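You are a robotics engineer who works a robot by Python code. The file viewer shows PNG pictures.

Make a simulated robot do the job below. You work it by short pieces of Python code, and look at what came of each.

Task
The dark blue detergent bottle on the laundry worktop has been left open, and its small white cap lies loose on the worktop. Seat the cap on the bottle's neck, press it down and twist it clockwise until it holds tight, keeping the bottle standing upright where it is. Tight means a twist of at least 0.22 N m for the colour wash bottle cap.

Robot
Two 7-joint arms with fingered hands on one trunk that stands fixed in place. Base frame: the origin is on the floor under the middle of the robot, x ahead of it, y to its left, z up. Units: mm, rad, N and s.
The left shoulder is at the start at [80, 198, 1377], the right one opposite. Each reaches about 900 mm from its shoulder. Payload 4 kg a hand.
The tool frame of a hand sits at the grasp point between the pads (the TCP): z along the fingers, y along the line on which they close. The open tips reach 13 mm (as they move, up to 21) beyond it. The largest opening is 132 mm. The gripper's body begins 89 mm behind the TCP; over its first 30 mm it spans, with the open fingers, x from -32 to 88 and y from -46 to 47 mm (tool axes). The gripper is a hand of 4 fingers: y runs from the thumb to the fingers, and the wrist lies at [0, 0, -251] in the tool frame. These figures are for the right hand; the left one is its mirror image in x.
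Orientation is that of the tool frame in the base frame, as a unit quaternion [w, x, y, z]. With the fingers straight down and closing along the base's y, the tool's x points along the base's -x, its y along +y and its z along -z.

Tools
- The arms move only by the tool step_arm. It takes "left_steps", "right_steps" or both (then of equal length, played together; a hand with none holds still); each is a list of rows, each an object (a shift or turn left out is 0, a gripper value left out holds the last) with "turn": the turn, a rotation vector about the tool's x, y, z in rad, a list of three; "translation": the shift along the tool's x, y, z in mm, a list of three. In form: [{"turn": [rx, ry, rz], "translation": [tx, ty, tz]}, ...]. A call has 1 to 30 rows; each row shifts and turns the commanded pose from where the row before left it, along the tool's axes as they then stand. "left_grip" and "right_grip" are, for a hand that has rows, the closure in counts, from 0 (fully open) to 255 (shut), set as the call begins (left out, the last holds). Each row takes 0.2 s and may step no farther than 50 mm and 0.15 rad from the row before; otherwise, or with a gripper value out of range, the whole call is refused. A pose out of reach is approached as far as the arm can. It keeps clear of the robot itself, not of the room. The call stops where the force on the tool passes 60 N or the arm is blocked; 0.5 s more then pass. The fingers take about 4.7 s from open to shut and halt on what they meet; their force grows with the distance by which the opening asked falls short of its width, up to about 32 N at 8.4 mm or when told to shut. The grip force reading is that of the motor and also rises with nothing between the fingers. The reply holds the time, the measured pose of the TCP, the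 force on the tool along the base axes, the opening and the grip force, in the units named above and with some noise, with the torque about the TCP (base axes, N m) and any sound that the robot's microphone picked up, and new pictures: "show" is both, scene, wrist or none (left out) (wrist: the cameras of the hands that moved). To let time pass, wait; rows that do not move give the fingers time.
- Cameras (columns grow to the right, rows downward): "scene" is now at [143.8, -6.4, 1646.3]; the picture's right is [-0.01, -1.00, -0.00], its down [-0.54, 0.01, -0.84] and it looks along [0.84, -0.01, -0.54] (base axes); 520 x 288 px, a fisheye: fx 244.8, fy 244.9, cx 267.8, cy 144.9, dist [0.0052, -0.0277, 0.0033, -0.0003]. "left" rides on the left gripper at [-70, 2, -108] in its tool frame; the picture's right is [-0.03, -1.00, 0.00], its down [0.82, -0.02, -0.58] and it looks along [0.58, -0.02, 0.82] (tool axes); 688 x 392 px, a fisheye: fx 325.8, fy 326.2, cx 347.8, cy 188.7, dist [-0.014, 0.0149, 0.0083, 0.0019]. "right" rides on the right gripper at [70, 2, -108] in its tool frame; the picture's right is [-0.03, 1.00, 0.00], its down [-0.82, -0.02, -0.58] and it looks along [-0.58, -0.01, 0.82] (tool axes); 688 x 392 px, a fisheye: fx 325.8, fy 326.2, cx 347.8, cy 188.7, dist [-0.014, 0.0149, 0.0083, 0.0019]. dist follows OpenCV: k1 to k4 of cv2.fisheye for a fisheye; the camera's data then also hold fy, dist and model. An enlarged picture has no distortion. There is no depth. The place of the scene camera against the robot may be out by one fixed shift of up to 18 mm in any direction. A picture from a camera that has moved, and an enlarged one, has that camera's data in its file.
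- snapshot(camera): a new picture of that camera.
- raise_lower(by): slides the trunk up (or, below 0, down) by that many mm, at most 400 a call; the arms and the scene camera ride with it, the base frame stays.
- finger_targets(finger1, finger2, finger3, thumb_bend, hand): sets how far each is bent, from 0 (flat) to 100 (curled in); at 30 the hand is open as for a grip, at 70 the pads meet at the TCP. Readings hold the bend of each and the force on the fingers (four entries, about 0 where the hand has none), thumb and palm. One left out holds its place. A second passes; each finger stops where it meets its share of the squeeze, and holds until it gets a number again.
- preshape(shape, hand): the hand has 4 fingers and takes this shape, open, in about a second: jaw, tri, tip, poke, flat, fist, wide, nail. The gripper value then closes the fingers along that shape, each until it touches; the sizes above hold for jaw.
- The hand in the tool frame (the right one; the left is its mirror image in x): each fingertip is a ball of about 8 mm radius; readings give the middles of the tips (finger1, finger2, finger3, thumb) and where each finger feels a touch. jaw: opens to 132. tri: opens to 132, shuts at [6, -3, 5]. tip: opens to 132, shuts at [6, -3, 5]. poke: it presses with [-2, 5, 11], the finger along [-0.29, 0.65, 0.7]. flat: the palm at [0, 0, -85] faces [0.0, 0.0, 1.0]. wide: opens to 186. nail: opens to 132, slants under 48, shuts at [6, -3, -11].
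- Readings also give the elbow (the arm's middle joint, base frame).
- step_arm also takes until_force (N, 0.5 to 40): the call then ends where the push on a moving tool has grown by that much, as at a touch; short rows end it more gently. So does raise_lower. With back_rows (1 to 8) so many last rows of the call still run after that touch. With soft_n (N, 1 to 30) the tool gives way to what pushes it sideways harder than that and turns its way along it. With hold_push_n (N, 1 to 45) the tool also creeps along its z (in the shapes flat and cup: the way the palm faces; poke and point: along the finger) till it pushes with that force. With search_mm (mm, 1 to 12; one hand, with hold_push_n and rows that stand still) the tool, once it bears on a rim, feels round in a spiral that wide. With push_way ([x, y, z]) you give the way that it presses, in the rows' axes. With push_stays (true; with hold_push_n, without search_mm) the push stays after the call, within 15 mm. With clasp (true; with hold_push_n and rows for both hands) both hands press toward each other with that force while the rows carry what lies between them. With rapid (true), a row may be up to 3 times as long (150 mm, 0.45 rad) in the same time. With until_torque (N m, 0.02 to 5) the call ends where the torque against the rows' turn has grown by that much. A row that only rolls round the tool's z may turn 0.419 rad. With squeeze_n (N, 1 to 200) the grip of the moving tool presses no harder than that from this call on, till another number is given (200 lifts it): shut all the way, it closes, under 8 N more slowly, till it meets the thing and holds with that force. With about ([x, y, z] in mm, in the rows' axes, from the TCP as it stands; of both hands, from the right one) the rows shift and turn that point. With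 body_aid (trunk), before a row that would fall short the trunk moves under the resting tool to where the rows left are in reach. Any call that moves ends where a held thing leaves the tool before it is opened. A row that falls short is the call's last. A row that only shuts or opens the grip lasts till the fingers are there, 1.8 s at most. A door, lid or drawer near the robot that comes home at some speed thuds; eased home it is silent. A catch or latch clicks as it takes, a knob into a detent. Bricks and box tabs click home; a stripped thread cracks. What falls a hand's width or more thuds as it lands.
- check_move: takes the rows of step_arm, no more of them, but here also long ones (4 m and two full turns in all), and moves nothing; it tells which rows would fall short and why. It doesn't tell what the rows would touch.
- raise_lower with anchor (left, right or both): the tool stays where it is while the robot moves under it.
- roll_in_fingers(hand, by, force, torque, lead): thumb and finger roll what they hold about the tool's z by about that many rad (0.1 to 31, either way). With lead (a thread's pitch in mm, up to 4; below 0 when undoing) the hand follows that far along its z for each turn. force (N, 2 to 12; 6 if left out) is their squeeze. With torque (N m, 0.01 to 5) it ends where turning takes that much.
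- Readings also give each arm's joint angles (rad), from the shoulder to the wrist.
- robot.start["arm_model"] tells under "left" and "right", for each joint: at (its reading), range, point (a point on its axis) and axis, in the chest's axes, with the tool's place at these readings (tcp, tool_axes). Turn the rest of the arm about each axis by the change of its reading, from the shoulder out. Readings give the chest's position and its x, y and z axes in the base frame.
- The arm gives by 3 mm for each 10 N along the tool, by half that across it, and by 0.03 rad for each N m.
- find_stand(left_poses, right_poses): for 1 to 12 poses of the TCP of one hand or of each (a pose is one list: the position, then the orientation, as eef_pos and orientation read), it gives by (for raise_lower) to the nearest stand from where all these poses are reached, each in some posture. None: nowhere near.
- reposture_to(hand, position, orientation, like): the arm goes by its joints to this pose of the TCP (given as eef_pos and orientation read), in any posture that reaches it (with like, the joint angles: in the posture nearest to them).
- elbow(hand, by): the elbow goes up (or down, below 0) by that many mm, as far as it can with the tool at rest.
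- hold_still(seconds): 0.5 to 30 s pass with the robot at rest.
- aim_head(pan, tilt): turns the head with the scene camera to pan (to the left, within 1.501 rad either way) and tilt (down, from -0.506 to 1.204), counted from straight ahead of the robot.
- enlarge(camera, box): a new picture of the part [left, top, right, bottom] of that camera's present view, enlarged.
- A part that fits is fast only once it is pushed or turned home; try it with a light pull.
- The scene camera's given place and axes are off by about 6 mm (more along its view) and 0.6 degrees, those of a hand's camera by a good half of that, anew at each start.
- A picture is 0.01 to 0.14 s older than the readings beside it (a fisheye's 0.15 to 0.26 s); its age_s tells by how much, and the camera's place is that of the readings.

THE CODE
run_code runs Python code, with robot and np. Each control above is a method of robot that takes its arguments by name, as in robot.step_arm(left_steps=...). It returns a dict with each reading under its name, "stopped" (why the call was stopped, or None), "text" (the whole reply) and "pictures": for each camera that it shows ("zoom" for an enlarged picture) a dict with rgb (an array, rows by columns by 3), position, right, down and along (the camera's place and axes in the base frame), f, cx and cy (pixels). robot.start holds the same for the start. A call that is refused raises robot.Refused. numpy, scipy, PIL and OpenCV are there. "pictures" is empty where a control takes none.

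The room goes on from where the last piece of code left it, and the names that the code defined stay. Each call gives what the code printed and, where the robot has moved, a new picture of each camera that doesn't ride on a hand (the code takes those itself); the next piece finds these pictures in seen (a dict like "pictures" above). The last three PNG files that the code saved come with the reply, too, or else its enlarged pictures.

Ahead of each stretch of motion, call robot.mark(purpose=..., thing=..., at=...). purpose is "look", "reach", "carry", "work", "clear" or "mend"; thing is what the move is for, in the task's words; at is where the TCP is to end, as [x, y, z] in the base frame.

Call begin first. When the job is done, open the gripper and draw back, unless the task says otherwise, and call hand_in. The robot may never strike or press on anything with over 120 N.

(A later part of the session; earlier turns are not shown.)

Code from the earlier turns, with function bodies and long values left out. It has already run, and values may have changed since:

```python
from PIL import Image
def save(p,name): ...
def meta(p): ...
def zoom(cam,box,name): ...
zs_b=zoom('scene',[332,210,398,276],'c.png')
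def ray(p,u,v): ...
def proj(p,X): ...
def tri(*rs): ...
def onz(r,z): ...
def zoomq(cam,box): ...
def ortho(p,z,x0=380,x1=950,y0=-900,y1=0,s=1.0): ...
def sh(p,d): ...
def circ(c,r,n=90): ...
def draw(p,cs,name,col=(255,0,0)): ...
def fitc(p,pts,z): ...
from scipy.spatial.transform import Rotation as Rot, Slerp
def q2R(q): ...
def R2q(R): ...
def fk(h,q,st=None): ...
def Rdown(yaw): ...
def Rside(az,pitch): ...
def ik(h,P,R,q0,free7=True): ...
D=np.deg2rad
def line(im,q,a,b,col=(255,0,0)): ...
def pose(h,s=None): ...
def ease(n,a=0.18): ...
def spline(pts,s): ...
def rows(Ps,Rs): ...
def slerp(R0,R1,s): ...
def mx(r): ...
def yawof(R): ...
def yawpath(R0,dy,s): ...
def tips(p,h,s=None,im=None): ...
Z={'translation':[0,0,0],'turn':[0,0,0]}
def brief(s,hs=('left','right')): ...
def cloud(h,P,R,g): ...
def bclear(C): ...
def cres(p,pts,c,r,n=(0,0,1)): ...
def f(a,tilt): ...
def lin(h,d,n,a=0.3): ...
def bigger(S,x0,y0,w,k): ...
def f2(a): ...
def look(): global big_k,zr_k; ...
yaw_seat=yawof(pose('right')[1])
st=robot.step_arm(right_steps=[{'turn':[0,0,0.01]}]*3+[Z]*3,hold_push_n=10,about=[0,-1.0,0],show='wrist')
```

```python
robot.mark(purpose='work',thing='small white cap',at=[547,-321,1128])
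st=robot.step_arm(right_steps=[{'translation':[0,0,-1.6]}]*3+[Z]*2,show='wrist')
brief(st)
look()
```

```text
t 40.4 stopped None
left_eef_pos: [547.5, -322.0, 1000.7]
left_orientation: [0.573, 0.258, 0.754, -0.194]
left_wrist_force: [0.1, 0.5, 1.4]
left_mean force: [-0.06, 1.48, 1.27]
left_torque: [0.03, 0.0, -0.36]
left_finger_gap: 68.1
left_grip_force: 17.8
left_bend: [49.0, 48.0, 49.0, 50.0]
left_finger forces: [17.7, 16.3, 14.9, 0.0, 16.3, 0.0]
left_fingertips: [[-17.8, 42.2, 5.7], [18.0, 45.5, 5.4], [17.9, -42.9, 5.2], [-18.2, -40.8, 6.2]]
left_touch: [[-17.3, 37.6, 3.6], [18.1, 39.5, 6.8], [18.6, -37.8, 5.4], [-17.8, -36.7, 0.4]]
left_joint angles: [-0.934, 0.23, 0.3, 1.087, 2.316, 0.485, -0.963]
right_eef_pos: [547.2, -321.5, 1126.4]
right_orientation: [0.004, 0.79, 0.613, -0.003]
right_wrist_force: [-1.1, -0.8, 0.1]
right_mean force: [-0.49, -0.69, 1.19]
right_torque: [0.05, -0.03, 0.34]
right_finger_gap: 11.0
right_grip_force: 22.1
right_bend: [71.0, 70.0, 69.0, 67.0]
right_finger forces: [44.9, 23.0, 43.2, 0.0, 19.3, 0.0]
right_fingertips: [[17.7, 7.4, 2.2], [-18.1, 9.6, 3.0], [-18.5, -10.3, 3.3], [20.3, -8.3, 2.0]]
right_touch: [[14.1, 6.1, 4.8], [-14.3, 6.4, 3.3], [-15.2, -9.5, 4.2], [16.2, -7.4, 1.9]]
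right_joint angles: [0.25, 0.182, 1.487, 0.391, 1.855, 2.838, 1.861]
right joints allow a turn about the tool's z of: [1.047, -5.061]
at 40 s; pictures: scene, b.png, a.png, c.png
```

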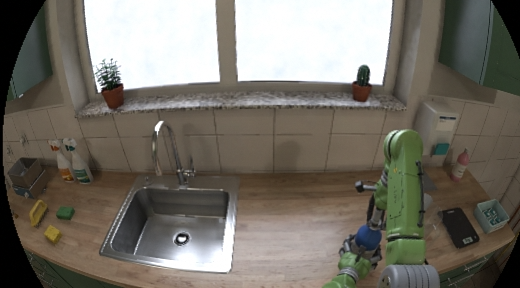

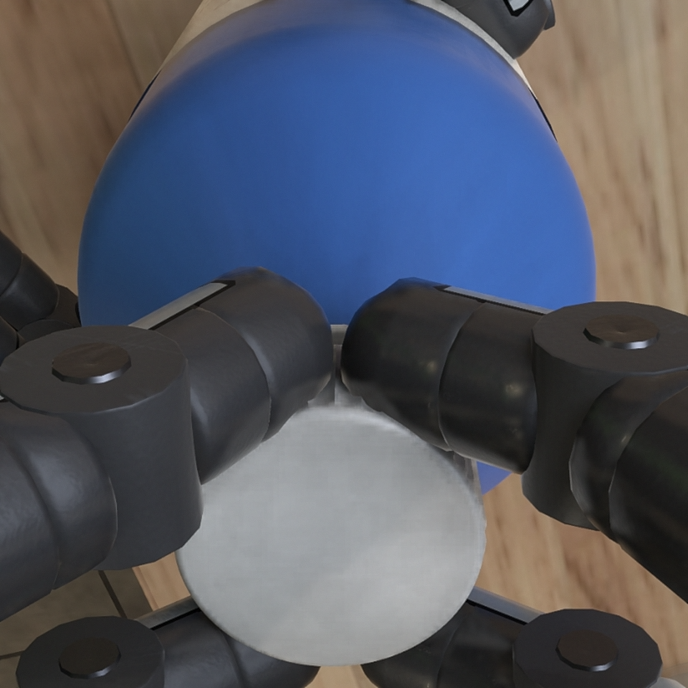

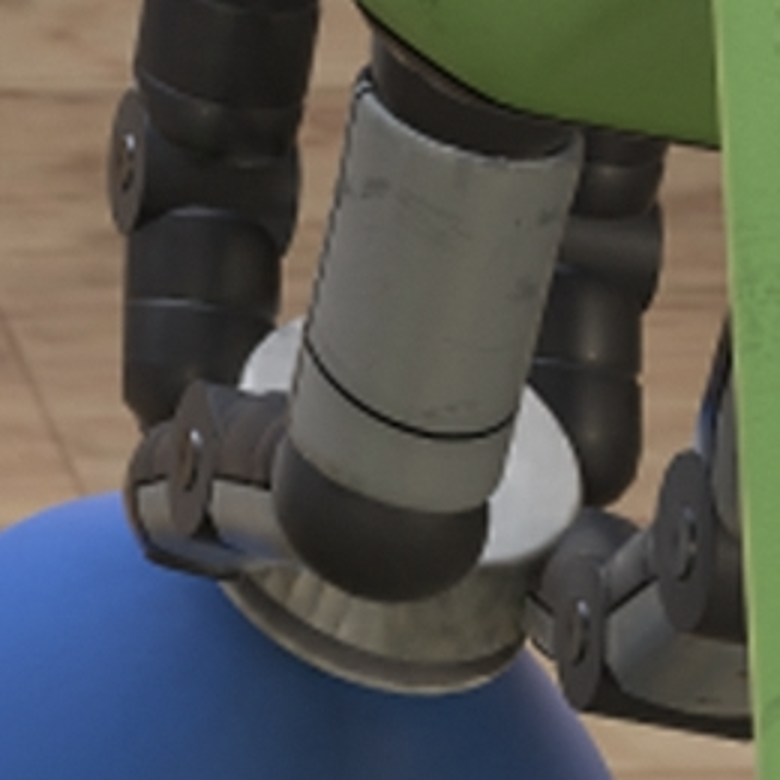

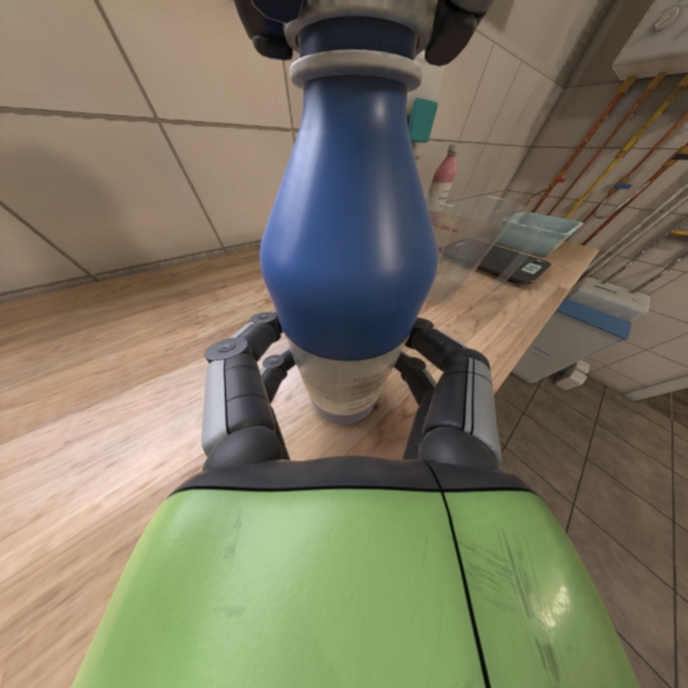

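```python
Pr,Rr=pose('right'); s=ease(14,0.3)
PR=spline([Pr,Pr+[0,-0.5,20],Pr+[1,-12,46],[538,-400,1195],[515,-480,1205]],s)
Rend=Rot.from_rotvec(np.array([-0.54,-0.84,0])*D(8)).as_matrix()@Rr
RR=slerp(Rr,Rend,(s-0.12)/0.88)
rr=[Z]*6+rows(PR,RR); print(PR.round(),mx(rr))
c=robot.check_move(right_steps=rr)['text']; print(c)
if c.startswith('every row'):
    robot.mark(purpose='clear',thing='small white cap',at=[515,-480,1205])
    st=robot.step_arm(right_steps=rr,right_grip=140,show='wrist')
    brief(st); look()
```

```text
[[ 547. -322. 1126.]
 [ 547. -321. 1129.]
 [ 547. -321. 1136.]
 [ 547. -322. 1149.]
 [ 548. -328. 1165.]
 [ 548. -342. 1180.]
 [ 546. -360. 1188.]
 [ 542. -381. 1193.]
 [ 537. -403. 1195.]
 [ 532. -424. 1198.]
 [ 526. -444. 1200.]
 [ 521. -460. 1202.]
 [ 518. -471. 1204.]
 [ 516. -478. 1205.]
 [ 515. -480. 1205.]] (np.float64(22.35705091748488), np.float64(0.016152058977326442))
every row is in reach
right fingertips at the last pose, as now bent (base frame): [[528.0, -464.0, 1202.0], [519.0, -499.0, 1204.0], [501.0, -494.0, 1201.0], [513.0, -458.0, 1201.0]]
t 45.5 stopped None
left_eef_pos: [547.7, -321.8, 1000.7]
left_orientation: [0.573, 0.254, 0.755, -0.191]
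left_wrist_force: [-0.2, -0.9, -0.1]
left_torque: [0.04, 0.0, 0.0]
left_finger_gap: 68.1
left_grip_force: 17.6
left_bend: [49.0, 48.0, 49.0, 50.0]
left_finger forces: [16.5, 16.5, 16.3, 0.1, 16.5, 0.0]
left_fingertips: [[-17.8, 42.2, 5.7], [18.0, 45.5, 5.4], [17.9, -42.9, 5.2], [-18.2, -40.8, 6.2]]
left_touch: [[-18.0, 37.8, 4.2], [18.7, 40.0, 5.6], [19.0, -37.5, 3.6], [-18.2, -36.8, 0.4]]
left_joint angles: [-0.937, 0.234, 0.295, 1.091, 2.288, 0.497, -0.939]
right_eef_pos: [514.7, -476.9, 1204.1]
right_orientation: [0.069, 0.79, 0.608, 0.021]
right_wrist_force: [0.3, 0.4, -0.6]
right_torque: [-0.05, 0.01, 0.0]
right_finger_gap: 60.1
right_grip_force: 0.2
right_bend: [52.0, 52.0, 52.0, 52.0]
right_finger forces: [0.0, 0.0, 0.0, 0.1, 0.1, 0.0]
right_fingertips: [[17.9, 37.3, 5.2], [-18.0, 38.1, 5.8], [-18.0, -37.5, 5.0], [18.1, -37.9, 4.7]]
right_joint angles: [0.569, 0.351, 1.522, 0.312, 1.906, 2.789, 1.599]
right joints allow a turn about the tool's z of: [1.396, -4.712]
at 46 s; pictures: scene, b.png, a.png, c.png
```

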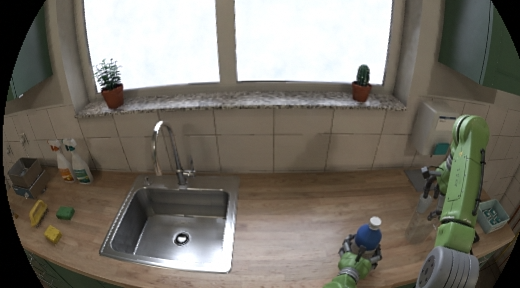

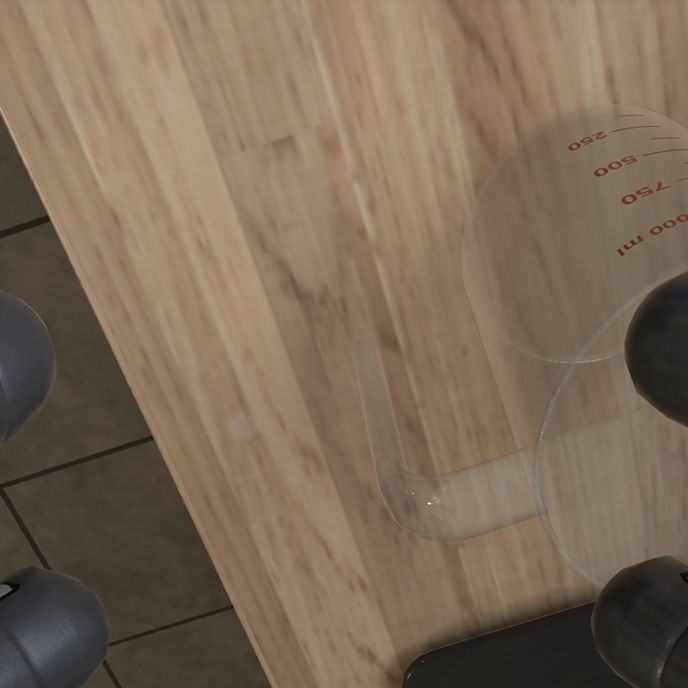

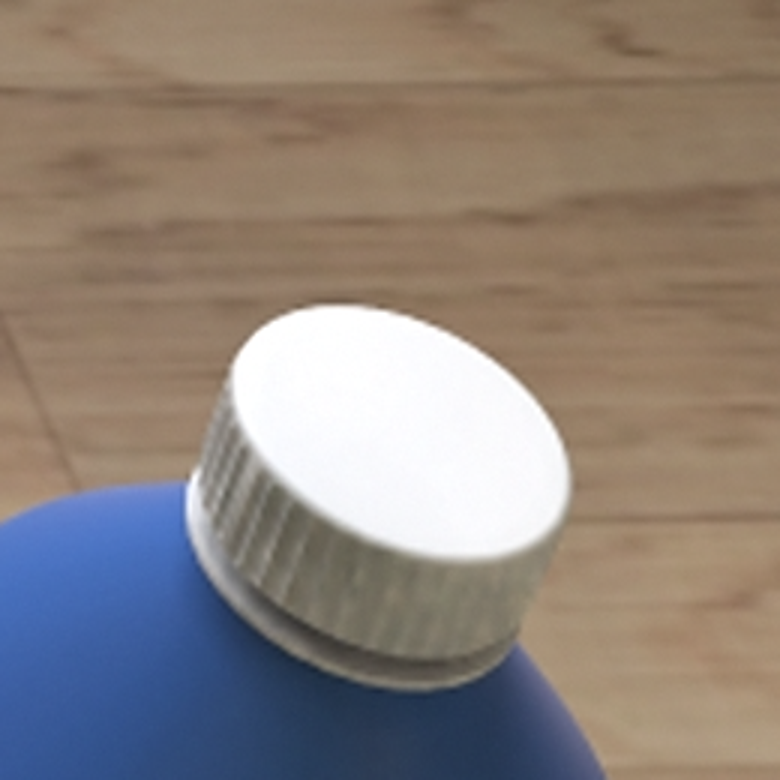

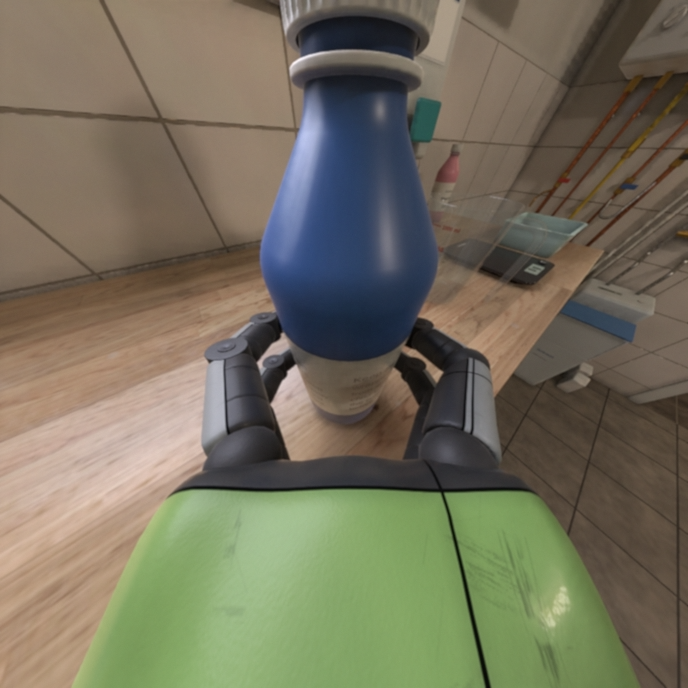

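```python
Pl,Rl=pose('left'); s=ease(12,0.3)
end=Pl-150*Rl[:,2]+np.array([10,25,10])
PL=spline([Pl,Pl-50*Rl[:,2],Pl-95*Rl[:,2]+[2,5,2],end],s)
rl=[Z]*7+rows(PL,[Rl]*13); rr=[Z]*19
c=robot.check_move(left_steps=rl,right_steps=rr)['text']; print(c,end)
if c.startswith('every row'):
    robot.mark(purpose='clear',thing='dark blue detergent bottle',at=[float(v) for v in end])
    st=robot.step_arm(left_steps=rl,right_steps=rr,left_grip=0,right_grip=0,show='wrist')
    brief(st)
    zs_e=zoomq('scene',[332,210,398,276]); Image.fromarray(np.hstack([zs_b['rgb'],zs_e['rgb']])).save('a.png')
    save(zoomq('left',[200,0,600,100]),'b.png')
```

```text
every row is in reach
left fingertips at the last pose, as now bent (base frame): [[476.0, -182.0, 1067.0], [470.0, -174.0, 1032.0], [417.0, -244.0, 1032.0], [426.0, -249.0, 1067.0]]
right fingertips at the last pose, as now bent (base frame): [[557.0, -472.0, 1205.0], [547.0, -506.0, 1206.0], [474.0, -487.0, 1196.0], [484.0, -453.0, 1194.0]] [ 442.395 -209.819 1051.186]
t 51.1 stopped None
left_eef_pos: [442.2, -209.5, 1049.9]
left_orientation: [0.574, 0.254, 0.755, -0.192]
left_wrist_force: [1.1, -0.5, 0.4]
left_torque: [0.02, 0.0, -0.02]
left_finger_gap: 131.6
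left_grip_force: 0.0
left_bend: [30.0, 30.0, 30.0, 30.0]
left_finger forces: [0.0, 0.1, 0.0, 0.0, 0.1, 0.0]
left_fingertips: [[-18.8, 73.9, 4.8], [18.3, 74.4, 4.9], [18.4, -75.3, 5.6], [-18.5, -74.3, 6.0]]
left_joint angles: [-1.0, -0.374, 0.564, 1.665, 2.363, 0.761, -1.194]
right_eef_pos: [514.8, -476.8, 1204.1]
right_orientation: [0.069, 0.79, 0.608, 0.021]
right_wrist_force: [-0.3, 0.4, 0.4]
right_torque: [0.04, 0.03, 0.0]
right_finger_gap: 131.9
right_grip_force: 0.0
right_bend: [29.0, 30.0, 30.0, 30.0]
right_finger forces: [0.0, 0.0, 0.0, 0.0, 0.1, 0.1]
right_fingertips: [[18.2, 73.6, 6.4], [-17.5, 74.4, 4.7], [-18.1, -74.3, 5.1], [17.7, -75.0, 6.2]]
right_joint angles: [0.571, 0.354, 1.517, 0.314, 1.906, 2.787, 1.6]
left joints allow a turn about the tool's z of: [2.443, -4.189]
right joints allow a turn about the tool's z of: [1.396, -4.712]
at 51 s; pictures: scene, a.png, b.png
```

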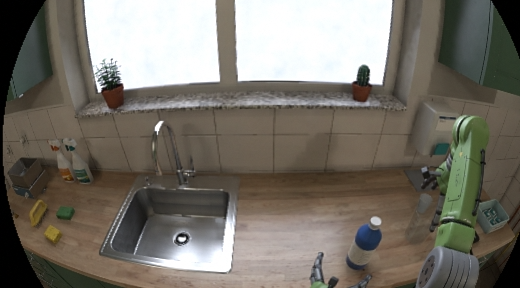

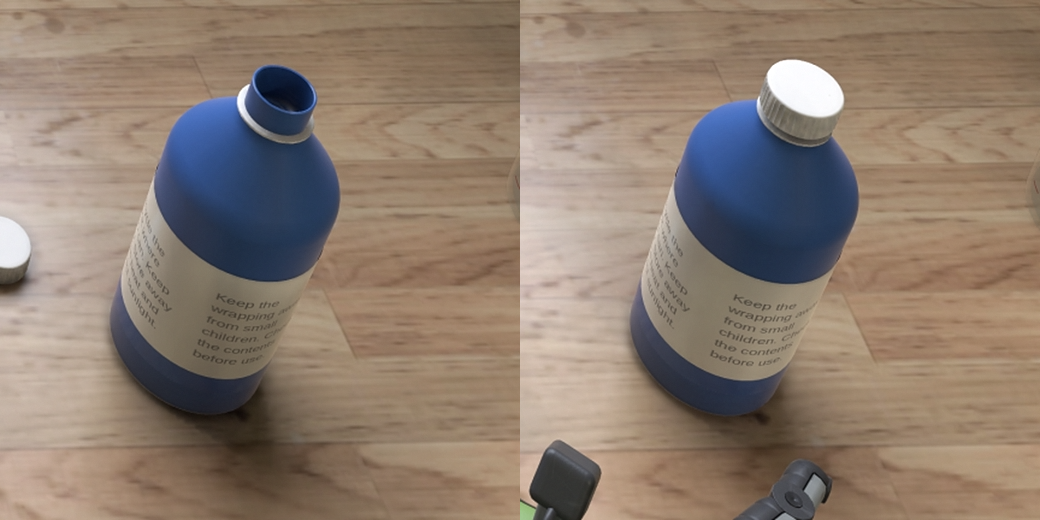

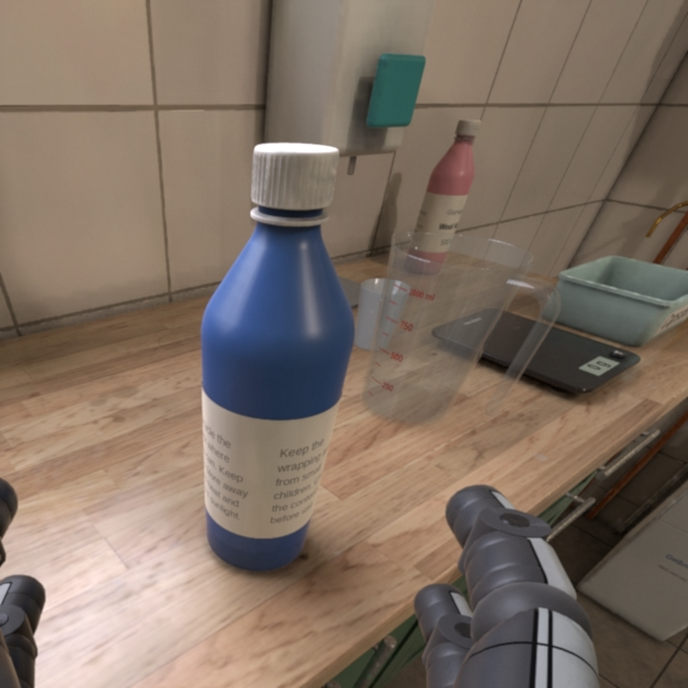

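Request:
hand_in()

```text
Handed in.
```

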